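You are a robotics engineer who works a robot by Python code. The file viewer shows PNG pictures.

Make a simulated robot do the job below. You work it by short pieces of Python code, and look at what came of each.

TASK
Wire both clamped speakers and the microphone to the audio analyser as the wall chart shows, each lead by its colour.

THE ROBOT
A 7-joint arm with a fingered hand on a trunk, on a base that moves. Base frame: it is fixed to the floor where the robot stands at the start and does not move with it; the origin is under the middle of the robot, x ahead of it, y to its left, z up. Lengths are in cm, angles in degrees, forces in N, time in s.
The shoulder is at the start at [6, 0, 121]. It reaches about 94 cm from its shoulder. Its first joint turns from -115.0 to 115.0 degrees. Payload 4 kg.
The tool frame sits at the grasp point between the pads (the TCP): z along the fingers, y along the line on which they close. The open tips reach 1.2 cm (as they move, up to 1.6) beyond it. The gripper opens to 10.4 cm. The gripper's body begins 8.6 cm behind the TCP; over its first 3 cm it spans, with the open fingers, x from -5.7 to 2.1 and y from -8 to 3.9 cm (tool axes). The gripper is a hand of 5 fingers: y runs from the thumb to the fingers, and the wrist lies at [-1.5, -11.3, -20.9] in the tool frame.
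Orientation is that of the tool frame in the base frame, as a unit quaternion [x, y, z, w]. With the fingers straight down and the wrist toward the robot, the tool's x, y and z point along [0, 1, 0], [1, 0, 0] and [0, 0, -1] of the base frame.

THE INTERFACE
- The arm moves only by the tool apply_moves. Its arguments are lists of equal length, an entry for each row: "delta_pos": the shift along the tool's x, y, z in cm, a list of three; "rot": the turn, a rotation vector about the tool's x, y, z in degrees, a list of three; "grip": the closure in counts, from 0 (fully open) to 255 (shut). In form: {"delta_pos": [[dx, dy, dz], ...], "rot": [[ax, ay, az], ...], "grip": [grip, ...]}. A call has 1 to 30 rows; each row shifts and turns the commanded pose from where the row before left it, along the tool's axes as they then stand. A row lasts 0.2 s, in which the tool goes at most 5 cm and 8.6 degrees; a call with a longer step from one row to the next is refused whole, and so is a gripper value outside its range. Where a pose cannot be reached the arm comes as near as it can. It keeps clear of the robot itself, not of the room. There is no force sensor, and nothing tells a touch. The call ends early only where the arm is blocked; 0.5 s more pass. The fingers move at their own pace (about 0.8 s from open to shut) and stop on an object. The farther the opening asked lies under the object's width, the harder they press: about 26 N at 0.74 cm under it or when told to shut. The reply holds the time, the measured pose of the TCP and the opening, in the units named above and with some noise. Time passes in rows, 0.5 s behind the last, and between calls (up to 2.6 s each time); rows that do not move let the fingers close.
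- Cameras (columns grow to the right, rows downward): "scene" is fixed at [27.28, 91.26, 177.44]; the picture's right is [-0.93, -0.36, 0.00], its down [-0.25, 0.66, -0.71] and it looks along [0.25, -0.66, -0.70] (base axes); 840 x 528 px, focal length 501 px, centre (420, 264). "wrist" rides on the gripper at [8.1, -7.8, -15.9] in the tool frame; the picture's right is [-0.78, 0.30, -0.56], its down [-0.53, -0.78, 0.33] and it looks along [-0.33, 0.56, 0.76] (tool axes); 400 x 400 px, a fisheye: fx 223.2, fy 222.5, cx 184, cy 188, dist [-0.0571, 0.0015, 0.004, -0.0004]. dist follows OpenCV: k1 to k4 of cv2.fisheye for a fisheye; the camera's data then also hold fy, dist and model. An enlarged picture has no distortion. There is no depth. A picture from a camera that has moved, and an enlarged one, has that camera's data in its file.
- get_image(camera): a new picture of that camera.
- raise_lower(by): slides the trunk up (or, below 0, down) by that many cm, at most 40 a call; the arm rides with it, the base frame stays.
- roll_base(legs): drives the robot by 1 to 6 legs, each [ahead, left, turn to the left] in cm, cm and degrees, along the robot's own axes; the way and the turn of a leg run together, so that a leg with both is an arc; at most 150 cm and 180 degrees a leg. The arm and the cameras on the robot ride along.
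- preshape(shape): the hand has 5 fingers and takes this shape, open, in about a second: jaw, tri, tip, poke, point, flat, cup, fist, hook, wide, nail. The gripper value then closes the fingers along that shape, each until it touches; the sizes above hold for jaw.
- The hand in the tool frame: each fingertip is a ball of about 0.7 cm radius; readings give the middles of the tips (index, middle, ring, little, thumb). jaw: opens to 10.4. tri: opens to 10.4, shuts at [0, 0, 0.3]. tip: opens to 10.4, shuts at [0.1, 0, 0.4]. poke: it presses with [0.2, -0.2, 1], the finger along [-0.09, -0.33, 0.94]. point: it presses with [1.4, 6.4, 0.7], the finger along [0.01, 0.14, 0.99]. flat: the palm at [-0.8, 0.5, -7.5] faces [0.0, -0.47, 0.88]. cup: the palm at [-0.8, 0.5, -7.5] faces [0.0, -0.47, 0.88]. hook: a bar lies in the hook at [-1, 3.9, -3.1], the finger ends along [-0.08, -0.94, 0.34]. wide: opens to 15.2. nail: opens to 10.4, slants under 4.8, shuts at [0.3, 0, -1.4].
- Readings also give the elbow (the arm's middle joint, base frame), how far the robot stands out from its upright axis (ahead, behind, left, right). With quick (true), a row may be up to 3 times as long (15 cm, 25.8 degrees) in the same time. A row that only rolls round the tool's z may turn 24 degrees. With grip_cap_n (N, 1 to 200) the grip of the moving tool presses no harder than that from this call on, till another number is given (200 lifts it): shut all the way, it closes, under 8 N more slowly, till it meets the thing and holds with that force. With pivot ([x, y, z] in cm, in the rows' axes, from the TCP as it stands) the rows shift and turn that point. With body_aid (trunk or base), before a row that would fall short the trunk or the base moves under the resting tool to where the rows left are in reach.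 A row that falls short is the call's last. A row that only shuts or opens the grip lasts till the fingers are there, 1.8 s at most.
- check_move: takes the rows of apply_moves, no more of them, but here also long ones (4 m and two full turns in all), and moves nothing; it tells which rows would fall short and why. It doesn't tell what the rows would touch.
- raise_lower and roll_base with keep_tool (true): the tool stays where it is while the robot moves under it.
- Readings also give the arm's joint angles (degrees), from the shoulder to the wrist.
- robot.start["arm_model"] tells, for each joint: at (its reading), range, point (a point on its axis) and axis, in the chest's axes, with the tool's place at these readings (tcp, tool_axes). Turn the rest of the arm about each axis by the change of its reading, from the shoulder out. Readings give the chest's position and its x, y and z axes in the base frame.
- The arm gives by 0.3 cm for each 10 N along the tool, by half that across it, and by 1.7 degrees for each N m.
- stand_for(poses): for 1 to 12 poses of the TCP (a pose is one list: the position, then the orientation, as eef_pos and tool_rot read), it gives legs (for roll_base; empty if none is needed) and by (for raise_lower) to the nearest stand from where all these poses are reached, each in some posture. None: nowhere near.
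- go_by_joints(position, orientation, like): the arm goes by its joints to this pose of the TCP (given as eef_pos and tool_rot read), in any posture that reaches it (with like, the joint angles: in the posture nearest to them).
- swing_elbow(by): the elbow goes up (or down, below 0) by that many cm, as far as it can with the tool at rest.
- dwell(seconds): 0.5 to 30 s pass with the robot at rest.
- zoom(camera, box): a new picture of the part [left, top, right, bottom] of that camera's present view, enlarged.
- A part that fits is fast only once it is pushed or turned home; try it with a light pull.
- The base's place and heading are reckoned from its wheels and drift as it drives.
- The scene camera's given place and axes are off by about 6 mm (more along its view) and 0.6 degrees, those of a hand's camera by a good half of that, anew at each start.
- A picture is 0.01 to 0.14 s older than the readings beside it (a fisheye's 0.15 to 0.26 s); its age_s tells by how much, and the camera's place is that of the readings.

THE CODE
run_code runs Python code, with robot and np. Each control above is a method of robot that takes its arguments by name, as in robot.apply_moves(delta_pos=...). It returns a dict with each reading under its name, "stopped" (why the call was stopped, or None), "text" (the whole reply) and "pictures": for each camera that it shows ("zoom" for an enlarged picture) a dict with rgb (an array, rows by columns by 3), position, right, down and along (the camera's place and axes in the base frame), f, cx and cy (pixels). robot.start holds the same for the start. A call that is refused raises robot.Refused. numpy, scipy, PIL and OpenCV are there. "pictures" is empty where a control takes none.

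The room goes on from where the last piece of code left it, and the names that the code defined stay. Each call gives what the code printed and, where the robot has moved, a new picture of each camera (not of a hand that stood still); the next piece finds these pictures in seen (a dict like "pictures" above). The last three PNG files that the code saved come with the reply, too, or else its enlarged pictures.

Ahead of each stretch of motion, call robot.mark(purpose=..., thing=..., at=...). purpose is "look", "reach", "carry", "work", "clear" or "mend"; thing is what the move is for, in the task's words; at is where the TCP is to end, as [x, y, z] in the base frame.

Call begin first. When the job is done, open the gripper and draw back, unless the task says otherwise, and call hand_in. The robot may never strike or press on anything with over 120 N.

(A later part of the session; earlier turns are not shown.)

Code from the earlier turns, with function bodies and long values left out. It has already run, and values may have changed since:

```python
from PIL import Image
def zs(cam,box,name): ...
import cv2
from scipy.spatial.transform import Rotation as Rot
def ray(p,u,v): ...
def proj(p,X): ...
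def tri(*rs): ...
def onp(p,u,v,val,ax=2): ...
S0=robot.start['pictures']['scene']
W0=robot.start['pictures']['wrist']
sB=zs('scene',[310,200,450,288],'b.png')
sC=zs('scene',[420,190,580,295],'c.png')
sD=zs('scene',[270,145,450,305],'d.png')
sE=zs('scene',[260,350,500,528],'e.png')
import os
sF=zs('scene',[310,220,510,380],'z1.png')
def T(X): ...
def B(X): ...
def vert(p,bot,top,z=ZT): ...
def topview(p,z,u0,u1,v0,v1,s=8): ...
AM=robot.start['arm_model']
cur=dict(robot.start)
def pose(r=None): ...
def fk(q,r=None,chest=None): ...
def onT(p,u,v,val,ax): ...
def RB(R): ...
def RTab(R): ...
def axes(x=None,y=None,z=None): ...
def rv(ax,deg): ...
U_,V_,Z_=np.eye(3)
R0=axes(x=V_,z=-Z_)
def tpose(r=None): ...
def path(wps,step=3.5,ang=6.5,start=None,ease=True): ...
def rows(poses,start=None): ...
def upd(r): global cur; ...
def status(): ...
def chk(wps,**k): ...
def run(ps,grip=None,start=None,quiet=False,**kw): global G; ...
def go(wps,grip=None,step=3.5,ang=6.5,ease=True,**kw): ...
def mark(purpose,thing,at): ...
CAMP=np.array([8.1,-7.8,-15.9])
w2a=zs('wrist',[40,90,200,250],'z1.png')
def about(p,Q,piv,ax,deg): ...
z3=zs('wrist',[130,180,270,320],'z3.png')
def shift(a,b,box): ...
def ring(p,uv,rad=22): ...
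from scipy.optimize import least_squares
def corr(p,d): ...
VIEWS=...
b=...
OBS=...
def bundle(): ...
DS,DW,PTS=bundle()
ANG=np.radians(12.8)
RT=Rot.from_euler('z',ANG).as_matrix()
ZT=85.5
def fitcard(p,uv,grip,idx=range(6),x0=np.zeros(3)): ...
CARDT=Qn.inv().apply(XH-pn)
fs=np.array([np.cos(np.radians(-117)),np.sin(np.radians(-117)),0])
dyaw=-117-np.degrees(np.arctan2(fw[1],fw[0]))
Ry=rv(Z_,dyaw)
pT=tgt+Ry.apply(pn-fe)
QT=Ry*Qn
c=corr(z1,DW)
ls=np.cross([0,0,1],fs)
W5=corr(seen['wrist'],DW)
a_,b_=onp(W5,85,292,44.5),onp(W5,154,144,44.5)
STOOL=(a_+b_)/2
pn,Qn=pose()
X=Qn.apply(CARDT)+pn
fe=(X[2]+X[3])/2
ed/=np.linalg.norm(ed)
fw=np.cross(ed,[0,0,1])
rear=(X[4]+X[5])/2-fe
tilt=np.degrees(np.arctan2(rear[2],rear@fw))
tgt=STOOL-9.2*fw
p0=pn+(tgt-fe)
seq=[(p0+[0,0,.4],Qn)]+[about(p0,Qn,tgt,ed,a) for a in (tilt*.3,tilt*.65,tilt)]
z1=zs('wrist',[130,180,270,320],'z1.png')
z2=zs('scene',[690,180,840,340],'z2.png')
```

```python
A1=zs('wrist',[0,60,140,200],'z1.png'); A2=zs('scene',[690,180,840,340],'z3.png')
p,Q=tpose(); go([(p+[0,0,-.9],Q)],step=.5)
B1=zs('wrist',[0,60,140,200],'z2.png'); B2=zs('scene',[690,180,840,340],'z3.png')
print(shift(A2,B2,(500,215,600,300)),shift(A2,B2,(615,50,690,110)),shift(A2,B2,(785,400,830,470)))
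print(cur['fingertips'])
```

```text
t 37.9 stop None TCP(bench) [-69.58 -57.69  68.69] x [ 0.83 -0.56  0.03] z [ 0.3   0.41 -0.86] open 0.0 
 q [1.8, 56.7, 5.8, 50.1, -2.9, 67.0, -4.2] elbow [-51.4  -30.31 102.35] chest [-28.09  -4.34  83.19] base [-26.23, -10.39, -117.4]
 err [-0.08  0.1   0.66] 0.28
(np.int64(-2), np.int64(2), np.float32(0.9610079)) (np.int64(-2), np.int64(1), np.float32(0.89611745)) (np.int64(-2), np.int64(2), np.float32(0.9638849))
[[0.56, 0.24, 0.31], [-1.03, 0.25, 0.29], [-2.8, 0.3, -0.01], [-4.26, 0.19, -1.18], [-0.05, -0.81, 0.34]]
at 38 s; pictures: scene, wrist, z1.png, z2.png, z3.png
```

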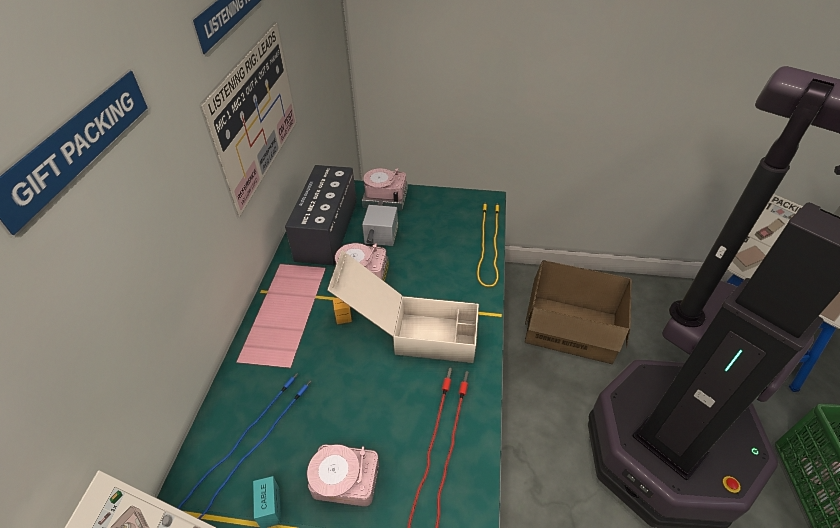

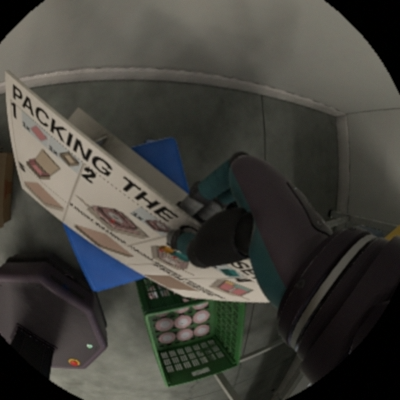

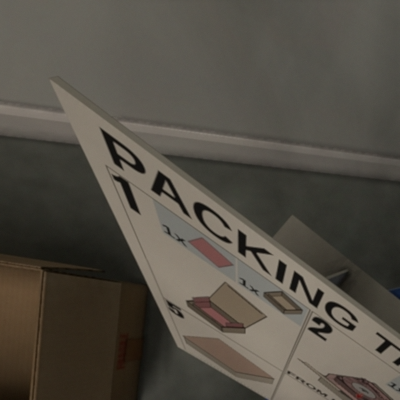

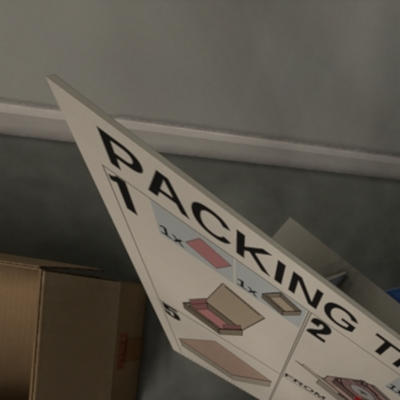

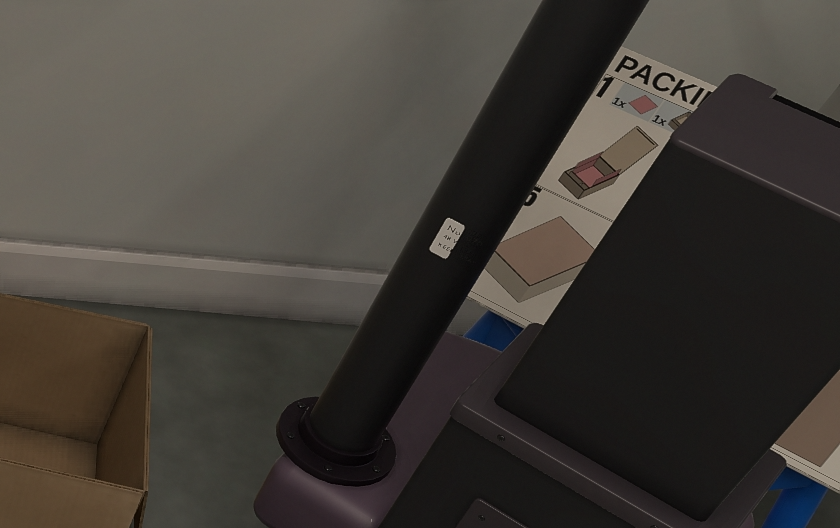

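```python
p,Q=tpose(); STOOLGRIP=pose()
zc=Q.apply([0,0,1])
mark('clear','packing card on the stool',p-8*zc)
ps=path([(p-8*zc,Q)],step=2.0,start=(p,Q))
run([(p,Q)]+ps,grip=[160]+[140]*len(ps))
W6=robot.get_image(camera='wrist')['pictures']['wrist']; cur6=dict(cur)
z2=zs('scene',[690,180,840,340],'z2.png')
```

```text
t 41.5 stop None TCP(bench) [-71.88 -61.01  75.04] x [ 0.83 -0.56  0.03] z [ 0.3   0.41 -0.86] open 4.67 
 q [0.4, 64.8, 5.6, 24.1, -3.0, 84.9, -4.5] elbow [-52.39 -32.79  97.97] chest [-27.95  -4.4   83.21] base [-26.23, -10.4, -117.4]
 err [ 0.1  -0.05 -0.54] 0.25
at 42 s; pictures: scene, wrist, z2.png
```

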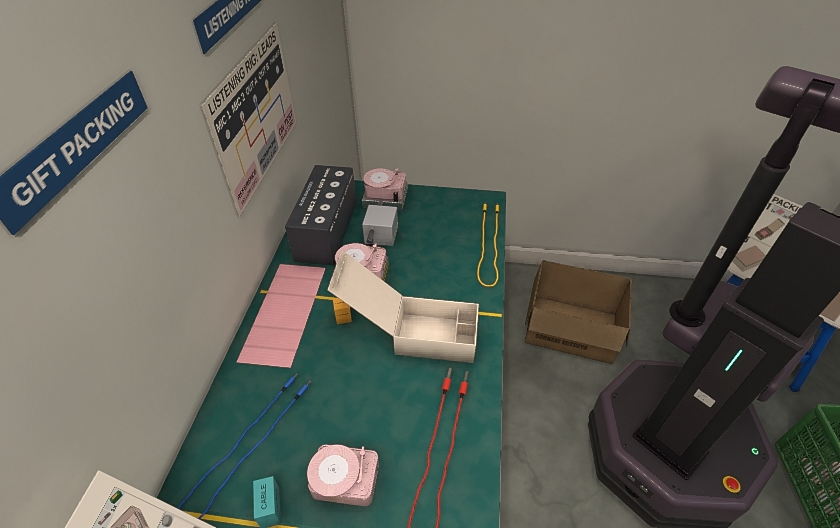

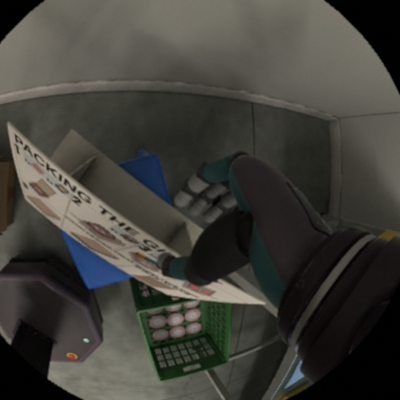

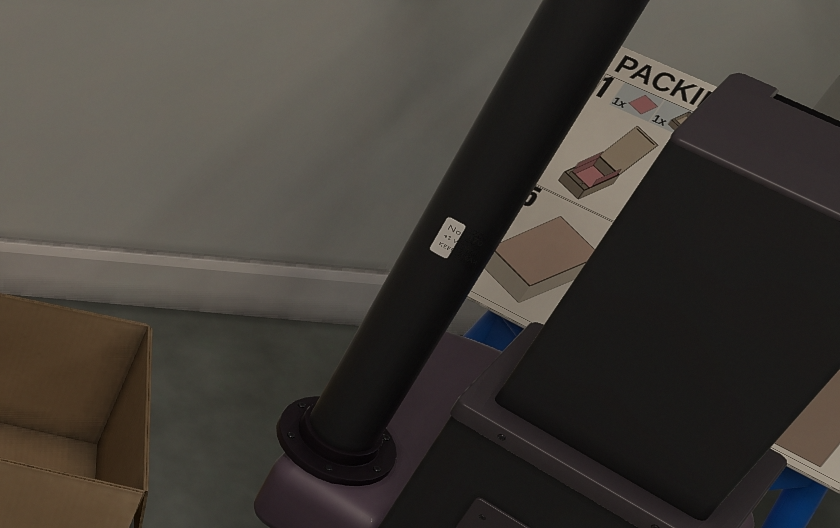

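```python
sY=corr(zs('scene',[440,165,580,253],'z1.png'),DS)
sDv=corr(zs('scene',[330,160,470,248],'z2.png'),DS)
sR=corr(zs('scene',[380,345,520,433],'z3.png'),DS)
sBl=corr(zs('scene',[230,350,370,438],'a.png'),DS)
sDv2=corr(zs('scene',[320,205,460,293],'b.png'),DS)
im=np.vstack([np.hstack([cv2.resize(sY['rgb'][200:330,230:400],None,fx=3,fy=3,interpolation=cv2.INTER_CUBIC),cv2.resize(sBl['rgb'][130:260,310:490],None,fx=3,fy=3,interpolation=cv2.INTER_CUBIC)]),
  np.hstack([cv2.resize(sR['rgb'][125:335,360:560],None,fx=3,fy=3,interpolation=cv2.INTER_CUBIC),cv2.resize(sDv2['rgb'][300:510,300:450],None,fx=3,fy=3,interpolation=cv2.INTER_CUBIC)])])
os.remove('a.png');os.remove('b.png');os.remove('z1.png')
Image.fromarray(im).save('z1.png')
```

```text
at 42 s; pictures: z2.png, z3.png, z1.png
```

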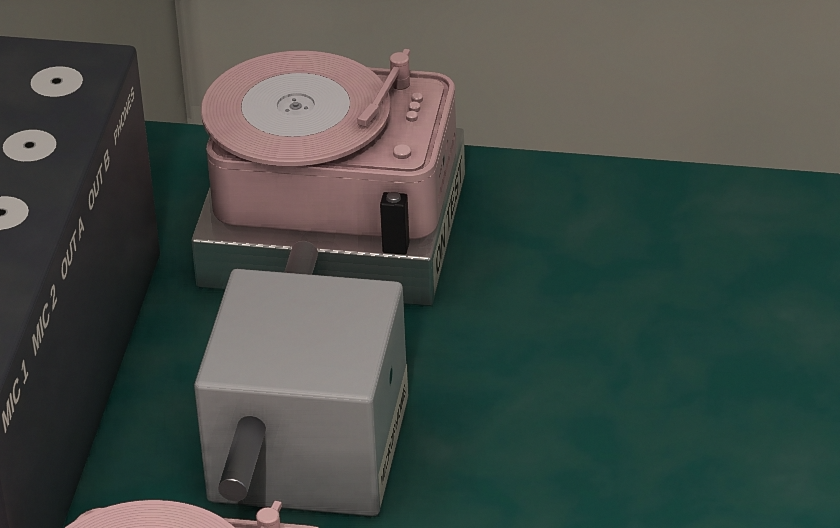

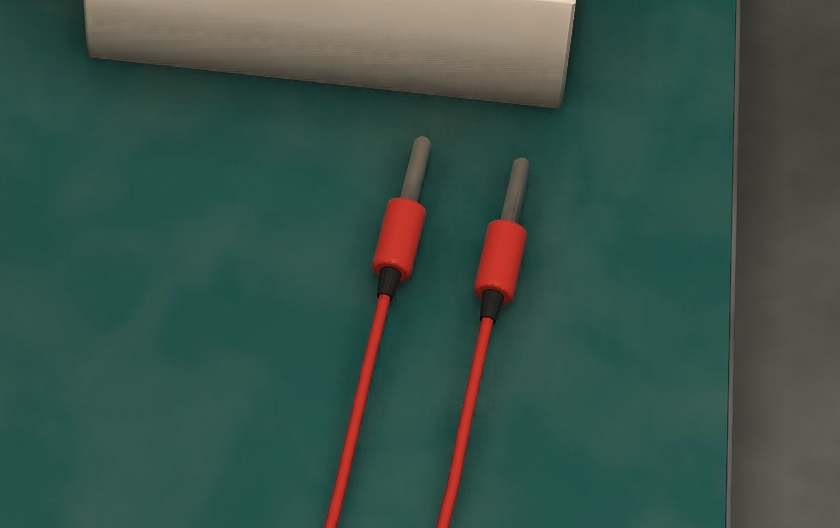

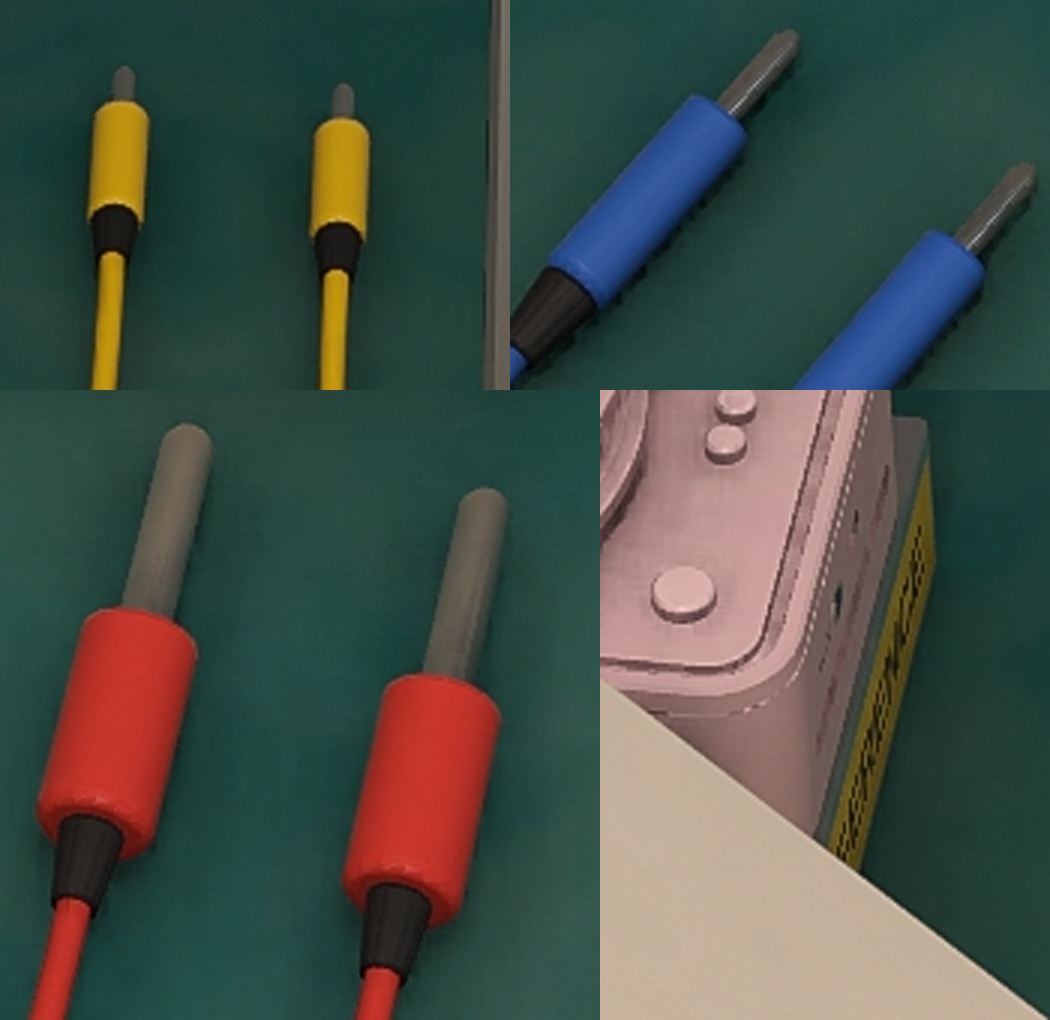

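```python
def plugm(p,pts,r):
    X=[T(onp(p,*uv,ZT+r)) for uv in pts]; d=X[0]-X[-1]; d/=np.linalg.norm(d)
    print(np.array(X).round(2).tolist(),'len',[round(float(np.linalg.norm(X[i]-X[i+1])),2) for i in range(len(X)-1)],'dir',d); return X
f=lambda u,v,x0,y0:(x0+u/3,y0+v/3)
plugm(sY,[f(125,68,230,200),f(121,118,230,200),f(115,218,230,200),f(112,255,230,200)],.47)
plugm(sY,[f(344,85,230,200),f(342,137,230,200),f(338,238,230,200),f(336,275,230,200)],.47)
plugm(sBl,[f(794-510,33,310,130),f(718-510,118,310,130),f(574-510,283,310,130),f(522-510,352,310,130)],.47)
plugm(sBl,[f(1030-510,167,310,130),f(955-510,255,310,130)],.47)
plugm(sR,[f(192,425-390,360,125),f(142,640-390,360,125),f(95,825-390,360,125),f(72,905-390,360,125)],.75)
plugm(sR,[f(486,490-390,360,125),f(444,703-390,360,125),f(402,893-390,360,125),f(382,975-390,360,125)],.75)
def wid(p,a,b,r): 
    X=onp(p,*a,ZT+r); return np.linalg.norm(np.array(a)-b)/p['f']*((X-p['position'])@p['along'])
print('dia y',wid(sY,f(92,160,230,200),f(147,163,230,200),.47),'b',wid(sBl,f(110,182,310,130),f(164,226,310,130),.47),'r',wid(sR,f(62,320,360,125),f(178,350,360,125),.75),'pin',wid(sR,f(148,120,360,125),f(197,131,360,125),.75))
print('mic corner',vert(sDv,(378,515),(372,402),ZT),vert(sDv,(207,500),(196,387),ZT))
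print('clamp',vert(sDv,(432,303),(433,261),ZT),vert(sDv,(196,286),(194,240),ZT))
for u in (66.8,67.2,67.6): print(u,onT(sDv,390,377,u,0),onT(sDv,444,160,u+1,0),onT(sDv2,300+238/3,300+215/3,u+1,0))
print('lid',onT(corr(sF,DS),148,231,20.5,1),onT(corr(sF,DS),365,383,20.5,1),vert(corr(sF,DS),(370,443),(366,384),ZT),vert(corr(sF,DS),(631,470),(639,413),ZT),T(onp(corr(sF,DS),397,254,92.)),T(onp(corr(sF,DS),645,277,92.)))
print('edge',T(onp(corr(sC,DS),450,9,ZT)),T(onp(corr(sE,DS),776,520,ZT)), 'wall',T(onp(corr(S0,DS),160,495,ZT)))
print('analyser',vert(corr(sD,DS),(334,395),(320,280),ZT),vert(corr(sD,DS),(203,385),(174,269),ZT),T(onp(corr(sD,DS),398,76,97.47)))
print('tonearm',T(tri(ray(corr(sB,DS),389,273),ray(corr(w2a,DW),216,150))[0]))
```

```text
[[43.14, -34.7, 85.97], [43.15, -33.38, 85.97], [43.14, -30.8, 85.97], [43.15, -29.86, 85.97]] len [1.32, 2.58, 0.94] dir [-0. -1.  0.]
[[39.58, -34.71, 85.97], [39.58, -33.35, 85.97], [39.59, -30.76, 85.97], [39.6, -29.82, 85.97]] len [1.36, 2.59, 0.94] dir [-0. -1.  0.]
[[80.22, 28.99, 85.97], [80.76, 30.22, 85.97], [81.73, 32.55, 85.97], [82.03, 33.5, 85.97]] len [1.34, 2.52, 0.99] dir [-0.37 -0.93 -0.  ]
[[76.96, 30.39, 85.97], [77.48, 31.63, 85.97]] len [1.35] dir [-0.39 -0.92  0.  ]
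[[48.17, 23.54, 86.25], [48.49, 26.52, 86.25], [48.8, 29.01, 86.25], [48.96, 30.06, 86.25]] len [3.0, 2.5, 1.07] dir [-0.12 -0.99  0.  ]
[[44.67, 23.98, 86.25], [44.96, 26.9, 86.25], [45.26, 29.42, 86.25], [45.41, 30.48, 86.25]] len [2.94, 2.54, 1.08] dir [-0.11 -0.99 -0.  ]
dia y 0.8883572840111341 b 0.8086673289766323 r 1.3819992123388911 pin 0.5897422301699713
mic corner (array([ 66.94, -13.14,  85.5 ]), array([ 66.93, -13.14,  92.18])) (array([ 74.74, -13.12,  85.5 ]), array([ 74.69, -13.13,  92.18]))
clamp (array([ 66.88, -28.26,  85.5 ]), array([ 66.77, -28.28,  88.06])) (array([ 78.46, -28.06,  85.5 ]), array([ 78.33, -28.1 ,  88.3 ]))
66.8 [ 66.8  -16.69  90.61] [ 67.8  -38.13  86.68] [67.8  -3.76 86.76]
67.2 [ 67.2  -18.68  88.88] [ 68.2  -40.44  84.95] [68.2  -5.42 85.03]
67.6 [ 67.6  -20.68  87.15] [ 68.6  -42.74  83.23] [68.6  -7.07 83.31]
lid [ 73.49  20.5  104.01] [60.88 20.5  91.18] (array([60.65, 21.18, 85.5 ]), array([60.66, 21.18, 92.02])) (array([43.31, 21.04, 85.5 ]), array([43.28, 21.04, 91.85])) [60.41 10.06 92.  ] [43.47  9.91 92.  ]
edge [ 37.12 -41.14  85.5 ] [37.06 53.28 85.5 ] wall [97.07 56.15 85.5 ]
analyser (array([80.89, -4.12, 85.5 ]), array([80.48, -4.27, 97.38])) (array([91.42, -3.86, 85.5 ]), array([91.39, -3.87, 97.56])) [ 80.61 -30.41  97.47]
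tonearm [69.6  -4.08 93.69]
at 42 s; pictures: none, as the robot has not moved
```

```python
LIM=np.array(AM['range'])
def chestT(u,v,z,hd=0): return B([u,v,z]),RT@Rot.from_euler('z',hd,degrees=True).as_matrix()
def ik(p,Q,q0,chest=None,w=0.002):
    P=B(p);M=RB(Q).as_matrix(); q0=np.array(q0,float)
    def f(q):
        a,b,pts=fk(q,chest=chest)
        return np.r_[a-P,np.degrees(Rot.from_matrix(b.T@M).as_rotvec())*.5,w*(q-q0),0.004*q[2]]
    s=least_squares(f,np.clip(q0,LIM[:,0]+.1,LIM[:,1]-.1),bounds=(LIM[:,0],LIM[:,1]))
    return s.x,float(np.linalg.norm(s.fun[:6]))
def grasp(d,a,roll=0):
    """plug direction d (horizontal), hand leaning back by a over the cord"""
    d=np.array(d,float);d/=np.linalg.norm(d); s,c=np.sin(np.radians(a)),np.cos(np.radians(a))
    return rv(d,roll)*axes(x=c*d+s*Z_,z=s*d-c*Z_)
def down(az,a):
    h=rv(Z_,az).apply(U_); s,c=np.sin(np.radians(a)),np.cos(np.radians(a))
    return axes(x=-c*Z_-s*h,z=-s*Z_+c*h)
def camview(p,Q):
    return {**W0,'position':B(p+Q.apply(CAMP)),'right':B(Q.apply(CRt[:,0])),'down':B(Q.apply(CRt[:,1])),'along':B(Q.apply(CRt[:,2]))}
Q0s=Rot.from_quat(robot.start['tool_rot']); CRt=Q0s.inv().as_matrix()@np.stack([W0['right'],W0['down'],W0['along']],1)
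DEV=np.array([[67.3,-2,90.3],[66.9,-17,90.3],[67.3,-33,90.3]])
for pv,Qv in [([50,-34,103],rv(V_,-15)*R0),([50,-34,103],rv(Z_,-20)*rv(V_,-15)*R0),([48,-38,102],rv(Z_,-25)*rv(V_,-15)*R0)]:
    cv_=camview(np.array(pv,float),Qv); print(T(cv_['position']),proj(cv_,B(DEV)).round().tolist(),proj(cv_,B([[83.8,-7.5,97.5],[83.8,-27.4,97.5],[43,-32,86]])).round().tolist())
a=30
for ch in [(8,-8,121),(10,-8,128),(14,-8,121)]:
    c=chestT(*ch); q=[10,40,0,80,0,50,-10]; print(ch)
    for n,p,Q in [('tuck',[50,-35,103],rv(Z_,-20)*rv(V_,-15)*R0),('mid',[47,-33,100],grasp(U_,10)),('pickY',[43,-32,86.5],grasp(-V_,a)),('ref',[65.5,-2,90.3],grasp(U_,a,25)),('mic',[65.5,-17,90.3],grasp(U_,a,15)),('test',[65.5,-33,90.3],grasp(U_,a,15)),('B',[83.8,-22.4,99],down(-25,a)),('M2',[83.8,-12.5,99],down(-25,a))]:
        q,e=ik(np.array(p,float),Q,q,c); pts=T(fk(q,chest=c)[2]); print('  ',n,q.round(),round(e,2),'wrist',pts[5],'elbow',pts[3])
```

```text
[ 38.35 -25.9  116.34] [[21.0, 89.0], [74.0, 129.0], [148.0, 177.0]] [[96.0, 51.0], [166.0, 97.0], [84.0, 308.0]]
[ 41.82 -22.4  116.34] [[-35.0, 110.0], [31.0, 135.0], [118.0, 163.0]] [[36.0, 43.0], [118.0, 74.0], [100.0, 317.0]]
[ 40.87 -25.74 115.34] [[-58.0, 103.0], [4.0, 120.0], [91.0, 142.0]] [[10.0, 32.0], [91.0, 56.0], [77.0, 304.0]]
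(8, -8, 121)
   tuck [ 51.  27.   3. 128. -44. -31.  20.] 0.0 wrist [ 34.1  -30.8  120.27] elbow [ 23.89 -20.53 152.14]
   mid [ 33.  28.   8. 127.  87. -32. -27.] 0.01 wrist [ 41.89 -21.65 120.35] elbow [ 27.63 -16.93 151.95]
   pickY [ 19.  63.   3.  99. 137. -61.  29.] 0.0 wrist [ 54.35 -20.25 103.88] elbow [ 43.29 -18.32 137.02]
   ref [ -8.  51.   5. 106.  93. -23.  19.] 0.0 wrist [ 53.75   0.95 110.85] elbow [ 40.87  -4.11 142.99]
   mic [  3.  52.  -1. 108.  75. -22.  22.] 0.0 wrist [ 53.75 -10.53 110.02] elbow [ 41.33  -9.46 142.72]
   test [ 24.  54.  -1.  99.  59. -13.  17.] 0.0 wrist [ 53.75 -26.53 110.02] elbow [ 39.85 -19.7  141.4 ]
   B [ 14.  61.  -8.  81. -55. -43. -32.] 0.0 wrist [ 63.26 -25.34 110.76] elbow [ 43.61 -15.44 137.98]
   M2 [  7.  58.  -3.  87. -40. -37. -45.] 0.0 wrist [ 63.26 -15.44 110.76] elbow [ 43.52 -11.43 139.37]
(10, -8, 128)
   tuck [ 54.  40.   3. 129. -36. -42.   6.] 0.0 wrist [ 34.1  -30.8  120.28] elbow [ 29.3  -26.35 154.65]
   mid [ 30.  40.   3. 129.  63. -33.  -1.] 0.0 wrist [ 41.89 -21.65 120.35] elbow [ 35.51 -19.4  154.68]
   pickY [ 24.  73.   7.  96. 128. -58.  38.] 0.0 wrist [ 54.35 -20.25 103.87] elbow [ 46.63 -21.51 137.98]
   ref [ -5.  62.  10. 105.  71. -28.  40.] 0.0 wrist [ 53.75   0.95 110.84] elbow [ 46.68  -5.47 144.51]
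   mic [  5.  62.   1. 106.  56. -28.  40.] 0.0 wrist [ 53.75 -10.53 110.02] elbow [ 46.77 -10.66 144.31]
   test [ 27.  64.   1.  98.  37. -19.  38.] 0.0 wrist [ 53.75 -26.53 110.02] elbow [ 43.98 -22.23 143.35]
   B [ 13.  69. -10.  81. -48. -49. -39.] 0.0 wrist [ 63.26 -25.34 110.76] elbow [ 47.76 -15.4  140.52]
   M2 [  7.  67.  -3.  87. -34. -44. -52.] 0.0 wrist [ 63.26 -15.44 110.76] elbow [ 47.81 -11.71 141.94]
(14, -8, 121)
   tuck [ 58.  24.   0. 135. -54. -37.  21.] 0.0 wrist [ 34.1  -30.8  120.27] elbow [ 27.42 -20.2  152.95]
   mid [ 34.  23.   2. 137.  73. -28. -16.] 0.01 wrist [ 41.89 -21.65 120.35] elbow [ 31.37 -15.68 153.18]
   pickY [ 22.  60.   3. 110. 131. -55.  36.] 0.0 wrist [ 54.35 -20.25 103.87] elbow [ 48.07 -19.58 138.29]
   ref [ -7.  48.   9. 117.  77. -27.  38.] 0.0 wrist [ 53.75   0.95 110.84] elbow [ 45.75  -4.84 144.42]
   mic [  5.  49.   1. 119.  58. -27.  39.] 0.0 wrist [ 53.75 -10.53 110.02] elbow [ 46.06 -10.35 144.16]
   test [ 30.  51.   2. 110.  35. -18.  37.] 0.0 wrist [ 53.75 -26.53 110.02] elbow [ 43.42 -21.62 143.09]
   B [ 17.  56.  -7.  94. -52. -48. -41.] 0.0 wrist [ 63.26 -25.34 110.76] elbow [ 47.61 -16.33 140.74]
   M2 [  8.  53.  -2. 100. -36. -44. -52.] 0.0 wrist [ 63.26 -15.44 110.76] elbow [ 47.71 -11.98 141.92]
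at 42 s; pictures: none, as the robot has not moved
```

```python
STOOLBASE=list(cur['robot x, y, heading']); STOOLQ=list(cur['joint angles'])
mark('reach','yellow lead',[76,-11,109])
upd(robot.raise_lower(by=34))
r=upd(robot.preshape(shape='tip')); G=0
print(r['text'])
def legto(u,v,hd=0):
    x,y,h=cur['robot x, y, heading']; t=B([u,v,0])[:2]-[x,y]; H=hd+np.degrees(ANG)
    return t,H-h,H
t,dh,H=legto(3,-7)
l=Rot.from_euler('z',-H,degrees=True).apply([*t,0])
print(dh,l)
r=upd(robot.roll_base(legs=[[0,0,round(dh,1)],[round(l[0],1),round(l[1],1),0]]))
status()
W7=robot.get_image(camera='wrist')['pictures']['wrist']
z1=zs('scene',[300,80,440,200],'z1.png')
```

```text
t: 46.9
eef_pos: [-56.68, -75.59, 108.91]
tool_rot: [0.949, -0.172, 0.061, -0.258]
opening: 8.99
shape: tip
fingertips: [[-0.03, 5.81, 0.16], [-0.88, -0.33, -4.18], [-2.44, -0.73, -5.07], [-3.74, -0.94, -5.69], [-0.01, -5.91, 0.13]]
joint angles: [0.5, 64.7, 6.4, 24.1, -3.7, 85.1, -4.3]
elbow: [-43.77, -43.43, 132.05]
trunk travel left (down, up): [-75.0, 24.0]
robot x, y, heading: [-26.23, -10.4, -117.4]
stands out: [80.1, 27.6, 27.6, 27.6]
chest position: [-26.53, -10.68, 117.08]
chest axes: [[-0.459, -0.8884, -0.0024], [0.8885, -0.459, -0.0007], [-0.0005, -0.0024, 1.0]]
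130.20000000000002 [30.88 -2.67  0.  ]
t 54.9 stop None TCP(bench) [ 75.04  -6.56 108.96] x [-0.08  1.    0.03] z [-0.51 -0.02 -0.86] open 9.12 
 q [0.6, 64.8, 6.4, 23.8, -3.7, 85.2, -4.4] elbow [ 40.61  -8.8  131.94] chest [  3.41  -7.42 116.93] base [4.76, -7.08, 11.3]
at 55 s; pictures: scene, wrist, z1.png
```

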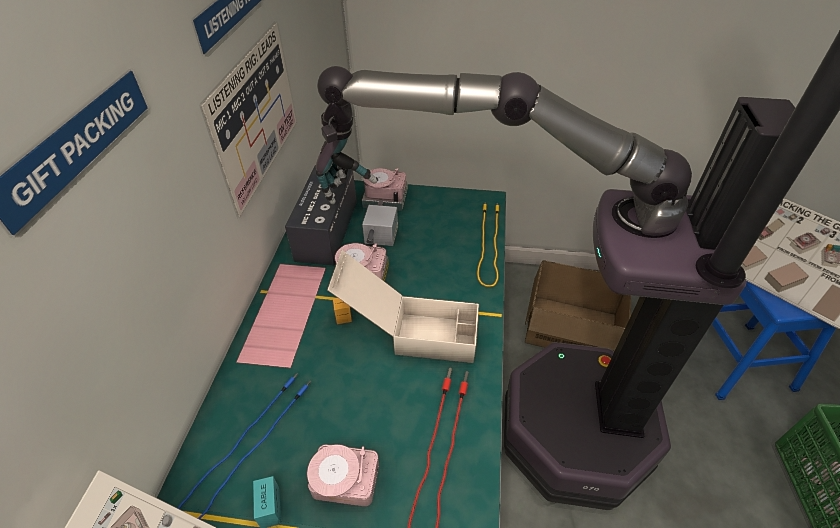

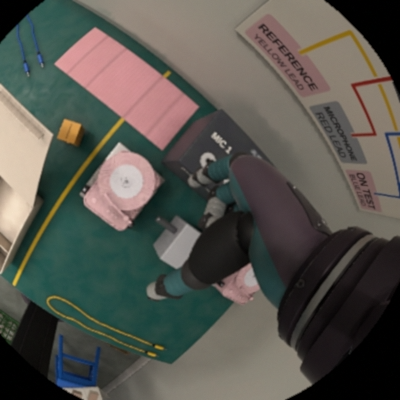

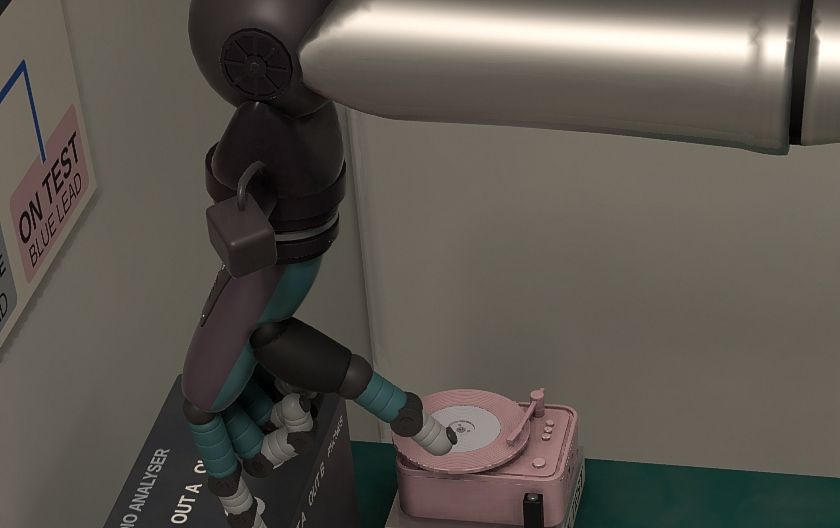

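```python
DR=np.zeros(3)  # wheel drift in bench axes: du,dv,dyaw
def drift(X,d=None,vec=False):
    d=DR if d is None else d
    X=Rot.from_euler('z',d[2],degrees=True).apply(X)
    return X if vec else X+[d[0],d[1],0]
def tpose(r=None):
    p,R=pose(r); return drift(T(p)),Rot.from_euler('z',DR[2],degrees=True)*RTab(R)
def undrift(X): return Rot.from_euler('z',-DR[2],degrees=True).apply(np.array(X,float)-[DR[0],DR[1],0])
def mark(purpose,thing,at): robot.mark(purpose=purpose,thing=thing,at=[round(float(a),1) for a in B(undrift(at))])
def cs(p):
    q=corr(p,DS); return {**q,**{k:T(q[k]) for k in('position','right','down','along')}}
def cw(p,d=None):
    q=corr(p,DW); return {**q,'position':drift(T(q['position']),d),**{k:drift(T(q[k]),d,True) for k in('right','down','along')}}
LM={k:T(v) for k,v in PTS.items()}
w7a=zs('wrist',[80,120,230,270],'z1.png'); w7b=zs('wrist',[110,300,200,390],'z2.png'); w7c=zs('wrist',[0,20,110,130],'z3.png')
print(LM)
print(proj(cw(w7a),np.array([LM['refhub'],LM['k0']])),proj(cw(w7b),np.array([LM['y1'],LM['y2']])),proj(cw(w7c),np.array([LM['blue1'],LM['blue2']])))
```

```text
{'TL': array([ 61.53,   6.18, 111.34]), 'TR': array([ 60.54, -35.23, 111.4 ]), 'blue1': array([81.09, 31.73, 86.59]), 'blue2': array([77.88, 32.91, 86.35]), 'corner': array([ 37.1 , -41.75,  85.06]), 'k0': array([83.83, -7.51, 97.47]), 'k1': array([ 83.83, -12.47,  97.47]), 'k2': array([ 83.83, -17.43,  97.47]), 'k3': array([ 83.83, -22.39,  97.47]), 'k4': array([ 83.83, -27.35,  97.47]), 'loosehub': array([66.49, 49.62, 90.54]), 'red1': array([48.63, 27.69, 86.17]), 'red2': array([45.09, 28.07, 86.25]), 'refhub': array([74.13, -0.64, 92.8 ]), 'y1': array([ 43.14, -32.54,  85.88]), 'y2': array([ 39.58, -32.42,  85.98])}
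[[128.47 163.26]
 [322.72 112.24]] [[229.11 150.77]
 [208.21 180.64]] [[233.31 268.49]
 [208.49 278.4 ]]
at 57 s; pictures: z1.png, z2.png, z3.png
```

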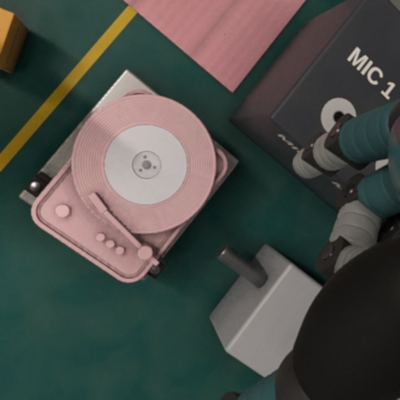

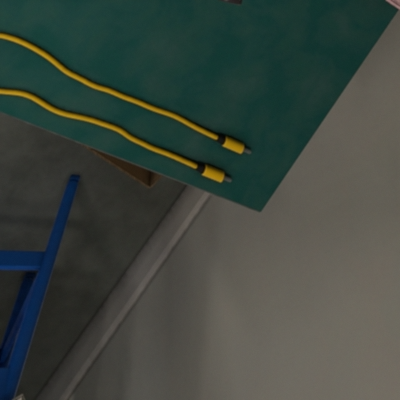

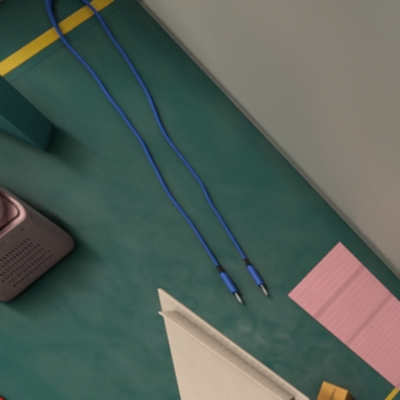

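```python
LM.update(y1=np.array([43.15,-32.09,85.95]),y2=np.array([39.58,-32.05,85.95]),blue1=np.array([81.25,31.39,85.95]),blue2=np.array([77.97,32.79,85.95]),corner=np.array([37.12,-41.14,85.5]))
def fitdrift(obs):
    global DR
    f=lambda d:np.concatenate([(proj(cw(p,d),X)-np.array(uv))/s for p,X,uv,s in obs])
    s=least_squares(f,DR); DR=s.x; print('drift',DR,'res',s.fun.round(1))
fitdrift([(w7a,LM['refhub'],(147,164),1),(w7a,LM['k0'],(339,116),1.5),(w7b,LM['y1'],(234,146),1),(w7b,LM['y2'],(214,174),1),(w7c,LM['blue1'],(255,274),1),(w7c,LM['blue2'],(228,281),1)])
status()
pv=np.array([50,-31,102.]);Qv=rv(Z_,-5)*rv(V_,-14)*R0
mark('reach','yellow lead',pv)
go([(np.array([62,-19,107.]),rv(V_,8)*R0),(pv,Qv)],grip=150)
W8=robot.get_image(camera='wrist')['pictures']['wrist']
def zw(X,half,name=None):
    q=proj(cw(W8 if False else robot.get_image(camera='wrist')['pictures']['wrist']),np.array(X,float))
    q=np.clip(q,half,400-half)
    r=robot.zoom(camera='wrist',box=[int(q[0]-half),int(q[1]-half),int(q[0]+half),int(q[1]+half)])['pictures']['zoom']
    if name: Image.fromarray(r['rgb']).save(name)
    return r
w8r=zw(DEV[0],30,'z1.png');w8m=zw(DEV[1],30,'z2.png');w8t=zw(DEV[2],30,'z3.png');w8a=zw(LM['k2'],60);w8y=zw(LM['y1'],40)
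print(w8r['f'],w8m['f'],w8t['f'])
```

```text
drift [-0.83  0.28  0.54] res [ 2.1 -1.4  2.2 -1.4 -0.   1.7 -0.6  2.8 -2.1  0.  -2.   0.3]
t 54.9 stop None TCP(bench) [ 74.27  -5.57 108.96] x [-0.09  1.    0.03] z [-0.51 -0.02 -0.86] open 9.12 
 q [0.6, 64.8, 6.4, 23.8, -3.7, 85.2, -4.4] elbow [ 40.61  -8.8  131.94] chest [  3.41  -7.42 116.93] base [4.76, -7.08, 11.3]
t 61.0 stop None TCP(bench) [ 49.75 -30.89 101.95] x [0.08 1.   0.  ] z [ 0.24 -0.02 -0.97] open 4.17 
 q [91.7, 43.1, 60.9, 120.7, 12.7, -4.6, -61.6] elbow [  7.69 -31.48 142.63] chest [  3.12  -7.55 116.97] base [4.77, -7.08, 11.3]
 err [-0.25  0.11 -0.05] 0.25
489.9 975.6 1433.5
at 61 s; pictures: scene, wrist, z1.png, z2.png, z3.png
```

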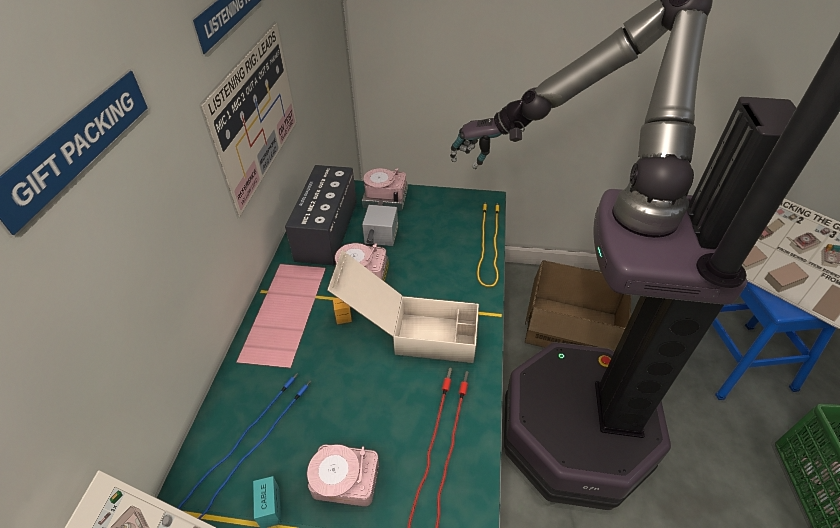

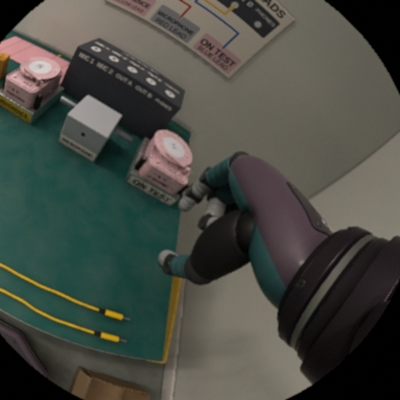

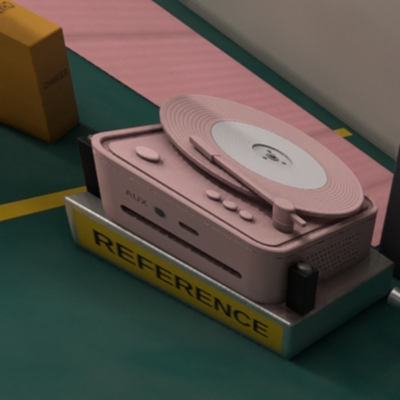

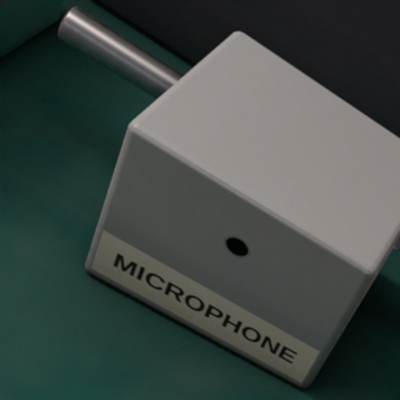

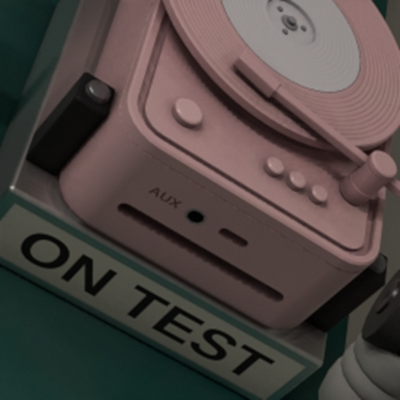

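```python
def zw(X,half,name=None):
    q=proj(cw(robot.get_image(camera='wrist')['pictures']['wrist']),np.array(X,float))
    q=np.clip(q,half,400-half)
    r=robot.zoom(camera='wrist',box=[round(q[0]-half),round(q[1]-half),round(q[0]+half),round(q[1]+half)])['pictures']['zoom']
    if name: Image.fromarray(r['rgb']).save(name)
    return r
def zsc(X,name=None,hw=70):
    q=proj(cs(S0),np.array(X,float)); hh=hw*528/840
    q=np.clip(q,[hw,hh],[840-hw,528-hh])
    r=robot.zoom(camera='scene',box=[round(q[0]-hw),round(q[1]-hh),round(q[0]+hw),round(q[1]+hh)])['pictures']['zoom']
    if name: Image.fromarray(r['rgb']).save(name)
    return r
def crop(p,uv,h=40,k=5,gain=None):
    u,v=int(round(uv[0])),int(round(uv[1])); im=cv2.copyMakeBorder(p['rgb'],200,200,200,200,cv2.BORDER_CONSTANT)[v-h+200:v+h+200,u-h+200:u+h+200]
    im=cv2.resize(im,None,fx=k,fy=k,interpolation=cv2.INTER_CUBIC).astype(np.float32)
    g=gain or 235/max(np.percentile(im,99),1); im=np.clip(im*g,0,255).astype(np.uint8).copy()
    st=10 if h<=60 else 20
    for a in range((u-h)//st*st+st,u+h,st):
        x=int((a-(u-h)+.5)*k); cv2.line(im,(x,0),(x,6),(255,255,0),1)
        if (a//st)%2==0: cv2.putText(im,str(a),(x-13,18),0,.4,(255,255,0),1)
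    for a in range((v-h)//st*st+st,v+h,st):
        y=int((a-(v-h)+.5)*k); cv2.line(im,(0,y),(6,y),(255,255,0),1)
        if (a//st)%2==0: cv2.putText(im,str(a),(8,y+4),0,.4,(255,255,0),1)
    return im
def sheet(ims,name='z1.png',n=3):
    ims=list(ims)
    while len(ims)%n: ims.append(np.zeros_like(ims[0]))
    Image.fromarray(np.vstack([np.hstack(ims[i:i+n]) for i in range(0,len(ims),n)])).save(name)
def dark(p,uv,h=9):
    u,v=int(round(uv[0])),int(round(uv[1])); s=p['rgb'][v-h:v+h+1,u-h:u+h+1].astype(float).sum(2); s=cv2.GaussianBlur(s,(0,0),.7)
    th=(s.min()+np.median(s))/2; m=(s<th).astype(np.uint8); n,lab=cv2.connectedComponents(m); l=lab[np.unravel_index(s.argmin(),s.shape)]
    w=(th-s)*(lab==l); yy,xx=np.mgrid[-h:h+1,-h:h+1]; return np.array([u+(w*xx).sum()/w.sum(),v+(w*yy).sum()/w.sum()])
w8r2=robot.zoom(camera='wrist',box=[8,80,38,110])['pictures']['zoom']
s8a=zsc([68,-25,90]); s8b=zsc([68,-8,90])
print(w8r2['f'],proj(cw(w8r2),DEV[0]))
sheet([crop(w8r2,(200,200),200,1),crop(w8m,(236,246)),crop(w8t,(196,216)),crop(s8a,proj(cs(s8a),DEV[2])),crop(s8a,proj(cs(s8a),DEV[1])),crop(s8b,proj(cs(s8b),DEV[0]))])
Image.fromarray(np.hstack([w8a['rgb'],w8y['rgb']])).save('z2.png')
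Image.fromarray(s8a['rgb']).save('z3.png')
```

```text
987.3 [200.75 189.8 ]
at 61 s; pictures: z1.png, z2.png, z3.png
```

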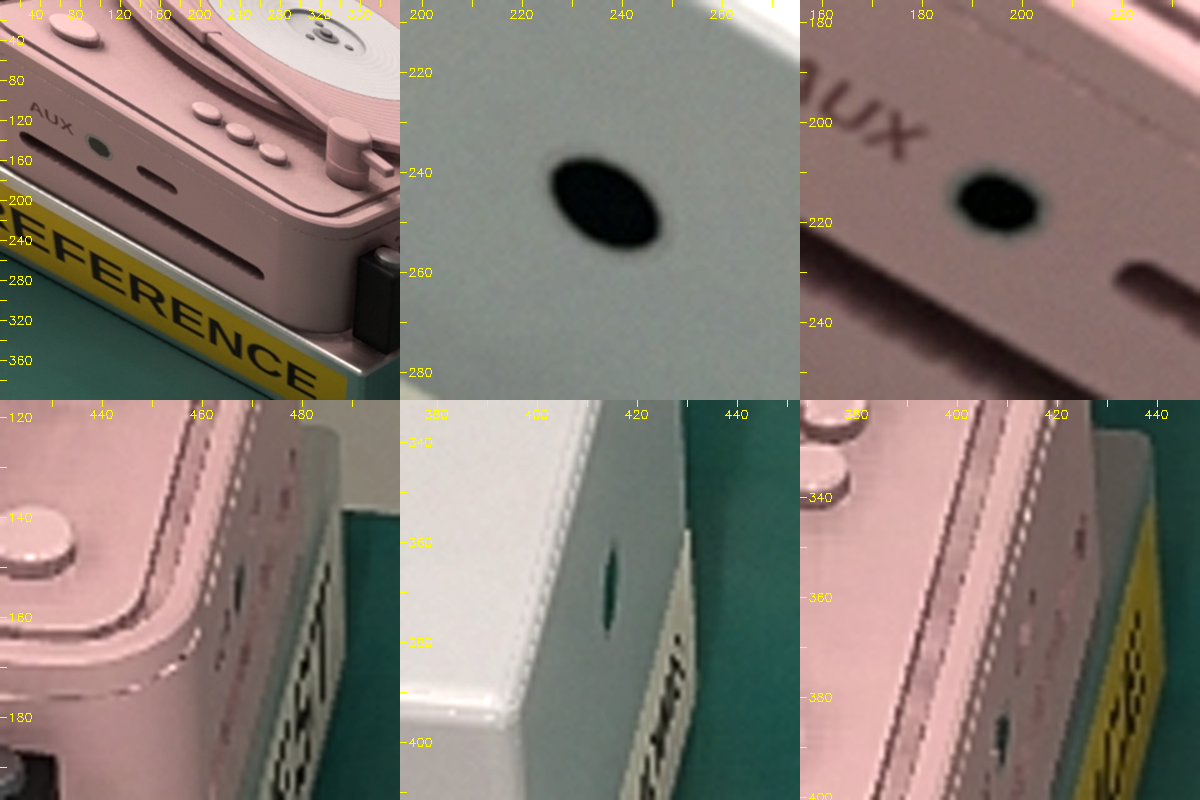

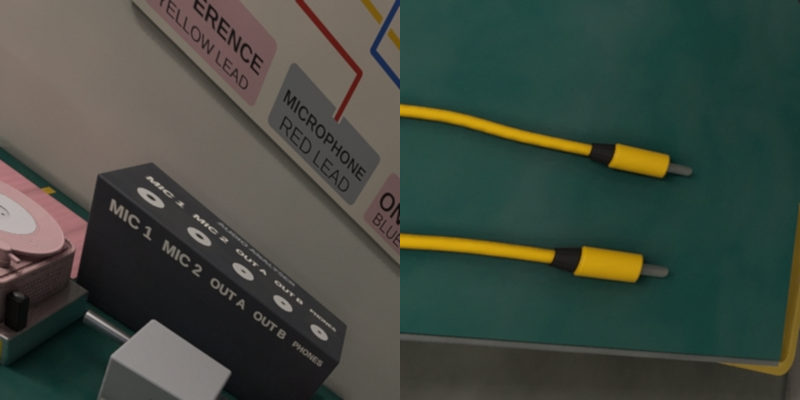

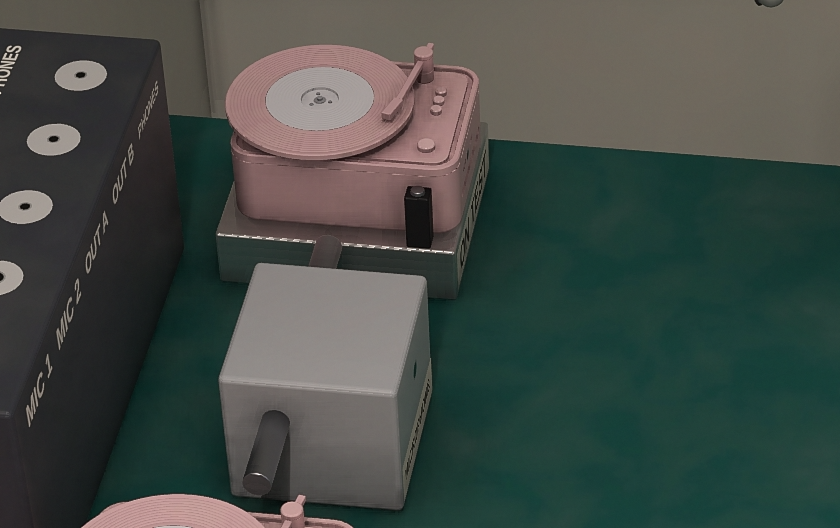

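```python
VIEWS.update({'w7a':(w7a,'w',4),'w7b':(w7b,'w',4),'w7c':(w7c,'w',4),'w8r':(w8r,'w',5),'w8r2':(w8r2,'w',5),'w8m':(w8m,'w',5),'w8t':(w8t,'w',5),'w8a':(w8a,'w',5),'w8y':(w8y,'w',5),'s8a':(s8a,'s',None),'s8b':(s8b,'s',None),
  'sY':(zs('scene',[440,165,580,253],'a.png'),'s',None)})
os.remove('a.png')
EPOCH={0:0,1:0,2:0,3:0,4:1,5:1}
OBS=[o for o in OBS if o[0] not in('y1','y2')]
OBS+=[('refhub','w7a',(147,164),1),('k0','w7a',(339,116),2),('blue1','w7c',(255,274),1.5),('blue2','w7c',(228,281),1.5),
 ('y1','wz2',(325,185),1),('y2','wz2',(318,209),1),('y1','w7b',(234,146),1),('y2','w7b',(214,174),1),('y1','w8y',(240,161),1.5),('y2','w8y',(210,264),1.5),('y1','sY',(269.3,256),1),('y2','sY',(343.3,262.5),1),
 ('ref','w8r2',dark(w8r2,(99,146),14),.7),('ref','s8b',(409,388.5),.8),('mic','w8m',dark(w8m,(236,246),18),.6),('mic','s8a',(414.8,369.5),.7),('test','w8t',dark(w8t,(195,216),14),.6),('test','s8a',(467.3,154),.8),
 ('refhub','w8r2',(326,34),2),('testhub','w8t',(290,23),1.5),('testhub','s8a',(320,100),1)]
for i,uv in enumerate([(151,198),(199,236),(243,271),(283,303),(319,332)]): OBS.append((f'k{i}','w8a',ring(w8a,uv,10),.7))
def camT(p,t,ds,dw,d):
    q=corr(p,ds if t=='s' else dw); d=np.zeros(3) if t=='s' else d
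    return {**q,'position':drift(T(q['position']),d),**{k:drift(T(q[k]),d,True) for k in('right','down','along')}}
EPD={0:np.zeros(3),1:DR.copy()}
def bundle(show=True):
    global DS,DW,DR
    names=sorted({o[0] for o in OBS}); nv=1+max(v[2] for v in VIEWS.values() if v[2] is not None); ne=max(EPOCH.values())
    c0={k:camT(p,t,DS,DW,None if t=='s' else EPD[EPOCH[i]]) for k,(p,t,i) in VIEWS.items()}
    X0=np.array([tri(*[ray(c0[o[1]],*o[2]) for o in OBS if o[0]==n])[0] for n in names]); o1=12+6*nv; o2=o1+3*ne
    idx=[names.index(o[0]) for o in OBS]
    def res(x):
        ds,dw=x[:6],x[6:12]; dv=x[12:o1].reshape(nv,6); de=np.vstack([np.zeros(3),x[o1:o2].reshape(ne,3)]); X=x[o2:].reshape(-1,3)
        cams={k:(camT(p,t,ds,None,None) if t=='s' else camT(p,t,None,dw+dv[i],de[EPOCH[i]])) for k,(p,t,i) in VIEWS.items()}
        r=[(proj(cams[v],X[j])-np.array(uv))/s for j,(n,v,uv,s) in zip(idx,OBS)]
        g=lambda n:X[names.index(n)]; k=[g(f'k{i}') for i in range(5)]
        pri=[(a[2]-k[0][2])/.02 for a in k[1:]]+[(g('ref')[2]-g('test')[2])/.02,(g('refhub')[2]-g('testhub')[2])/.03,(g('y1')[2]-g('y2')[2])/.03,(g('y1')[2]-g('blue1')[2])/.05,(g('y1')[2]-g('blue2')[2])/.05,(g('red1')[2]-g('y1')[2]-.27)/.05,(g('red2')[2]-g('y1')[2]-.27)/.05]
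        return np.r_[np.concatenate(r),ds/[.5,.5,.9,.5,.5,.5],dw/[.3,.3,.4,.3,.3,.3],(dv/[.06,.06,.06,.1,.1,.1]).ravel(),pri]
    s=least_squares(res,np.r_[DS,DW,np.zeros(6*nv),np.concatenate([EPD[e] for e in range(1,ne+1)]),X0.ravel()],loss='soft_l1',max_nfev=25)
    X=s.x[o2:].reshape(-1,3); DS,DW=s.x[:6],s.x[6:12]
    for e in range(1,ne+1): EPD[e]=s.x[o1+3*(e-1):o1+3*e]
    DR=EPD[ne].copy(); LM.update(dict(zip(names,X)))
    print('cost',round(s.cost,1),'scene',DS,'wrist',DW,'drift',DR)
    if show: print({n:x.round(2).tolist() for n,x in zip(names,X)})
    rr=s.fun[:2*len(OBS)].reshape(-1,2); print('big',[(o[0],o[1],r.round(1).tolist()) for o,r in zip(OBS,rr) if np.abs(r).max()>1.5])
    return s.x[12:o1].reshape(nv,6)
dv=bundle(); print(dv[-2:])
status()
```

```text
cost 10.7 scene [-0.24  0.2  -1.27 -0.4   0.37  0.4 ] wrist [ 0.39 -0.32 -0.37 -0.27 -0.11  0.06] drift [-0.64  0.    0.66]
{'TL': [61.92, 6.17, 111.5], 'TR': [60.97, -35.53, 111.58], 'blue1': [81.9, 31.4, 85.58], 'blue2': [78.56, 32.76, 85.58], 'corner': [37.3, -42.23, 84.97], 'k0': [84.37, -7.65, 97.44], 'k1': [84.37, -12.64, 97.44], 'k2': [84.38, -17.64, 97.44], 'k3': [84.39, -22.64, 97.44], 'k4': [84.4, -27.64, 97.44], 'loosehub': [66.89, 49.76, 90.12], 'mic': [67.33, -17.66, 89.99], 'red1': [48.85, 27.61, 85.84], 'red2': [45.27, 27.96, 85.84], 'ref': [67.34, -0.25, 90.53], 'refhub': [74.61, -0.81, 92.67], 'test': [67.37, -33.19, 90.54], 'testhub': [74.62, -33.79, 92.67], 'y1': [43.38, -32.89, 85.57], 'y2': [39.81, -32.87, 85.57]}
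big []
[[-0.01 -0.01  0.01  0.   -0.01  0.  ]
 [ 0.04 -0.01 -0.02  0.04  0.03  0.04]]
t 61.0 stop None TCP(bench) [ 50.01 -31.06 101.95] x [0.08 1.   0.  ] z [ 0.24 -0.02 -0.97] open 4.17 
 q [91.7, 43.1, 60.9, 120.7, 12.7, -4.6, -61.6] elbow [  7.69 -31.48 142.63] chest [  3.12  -7.55 116.97] base [4.77, -7.08, 11.3]
at 61 s; pictures: 117_zoom.png
```

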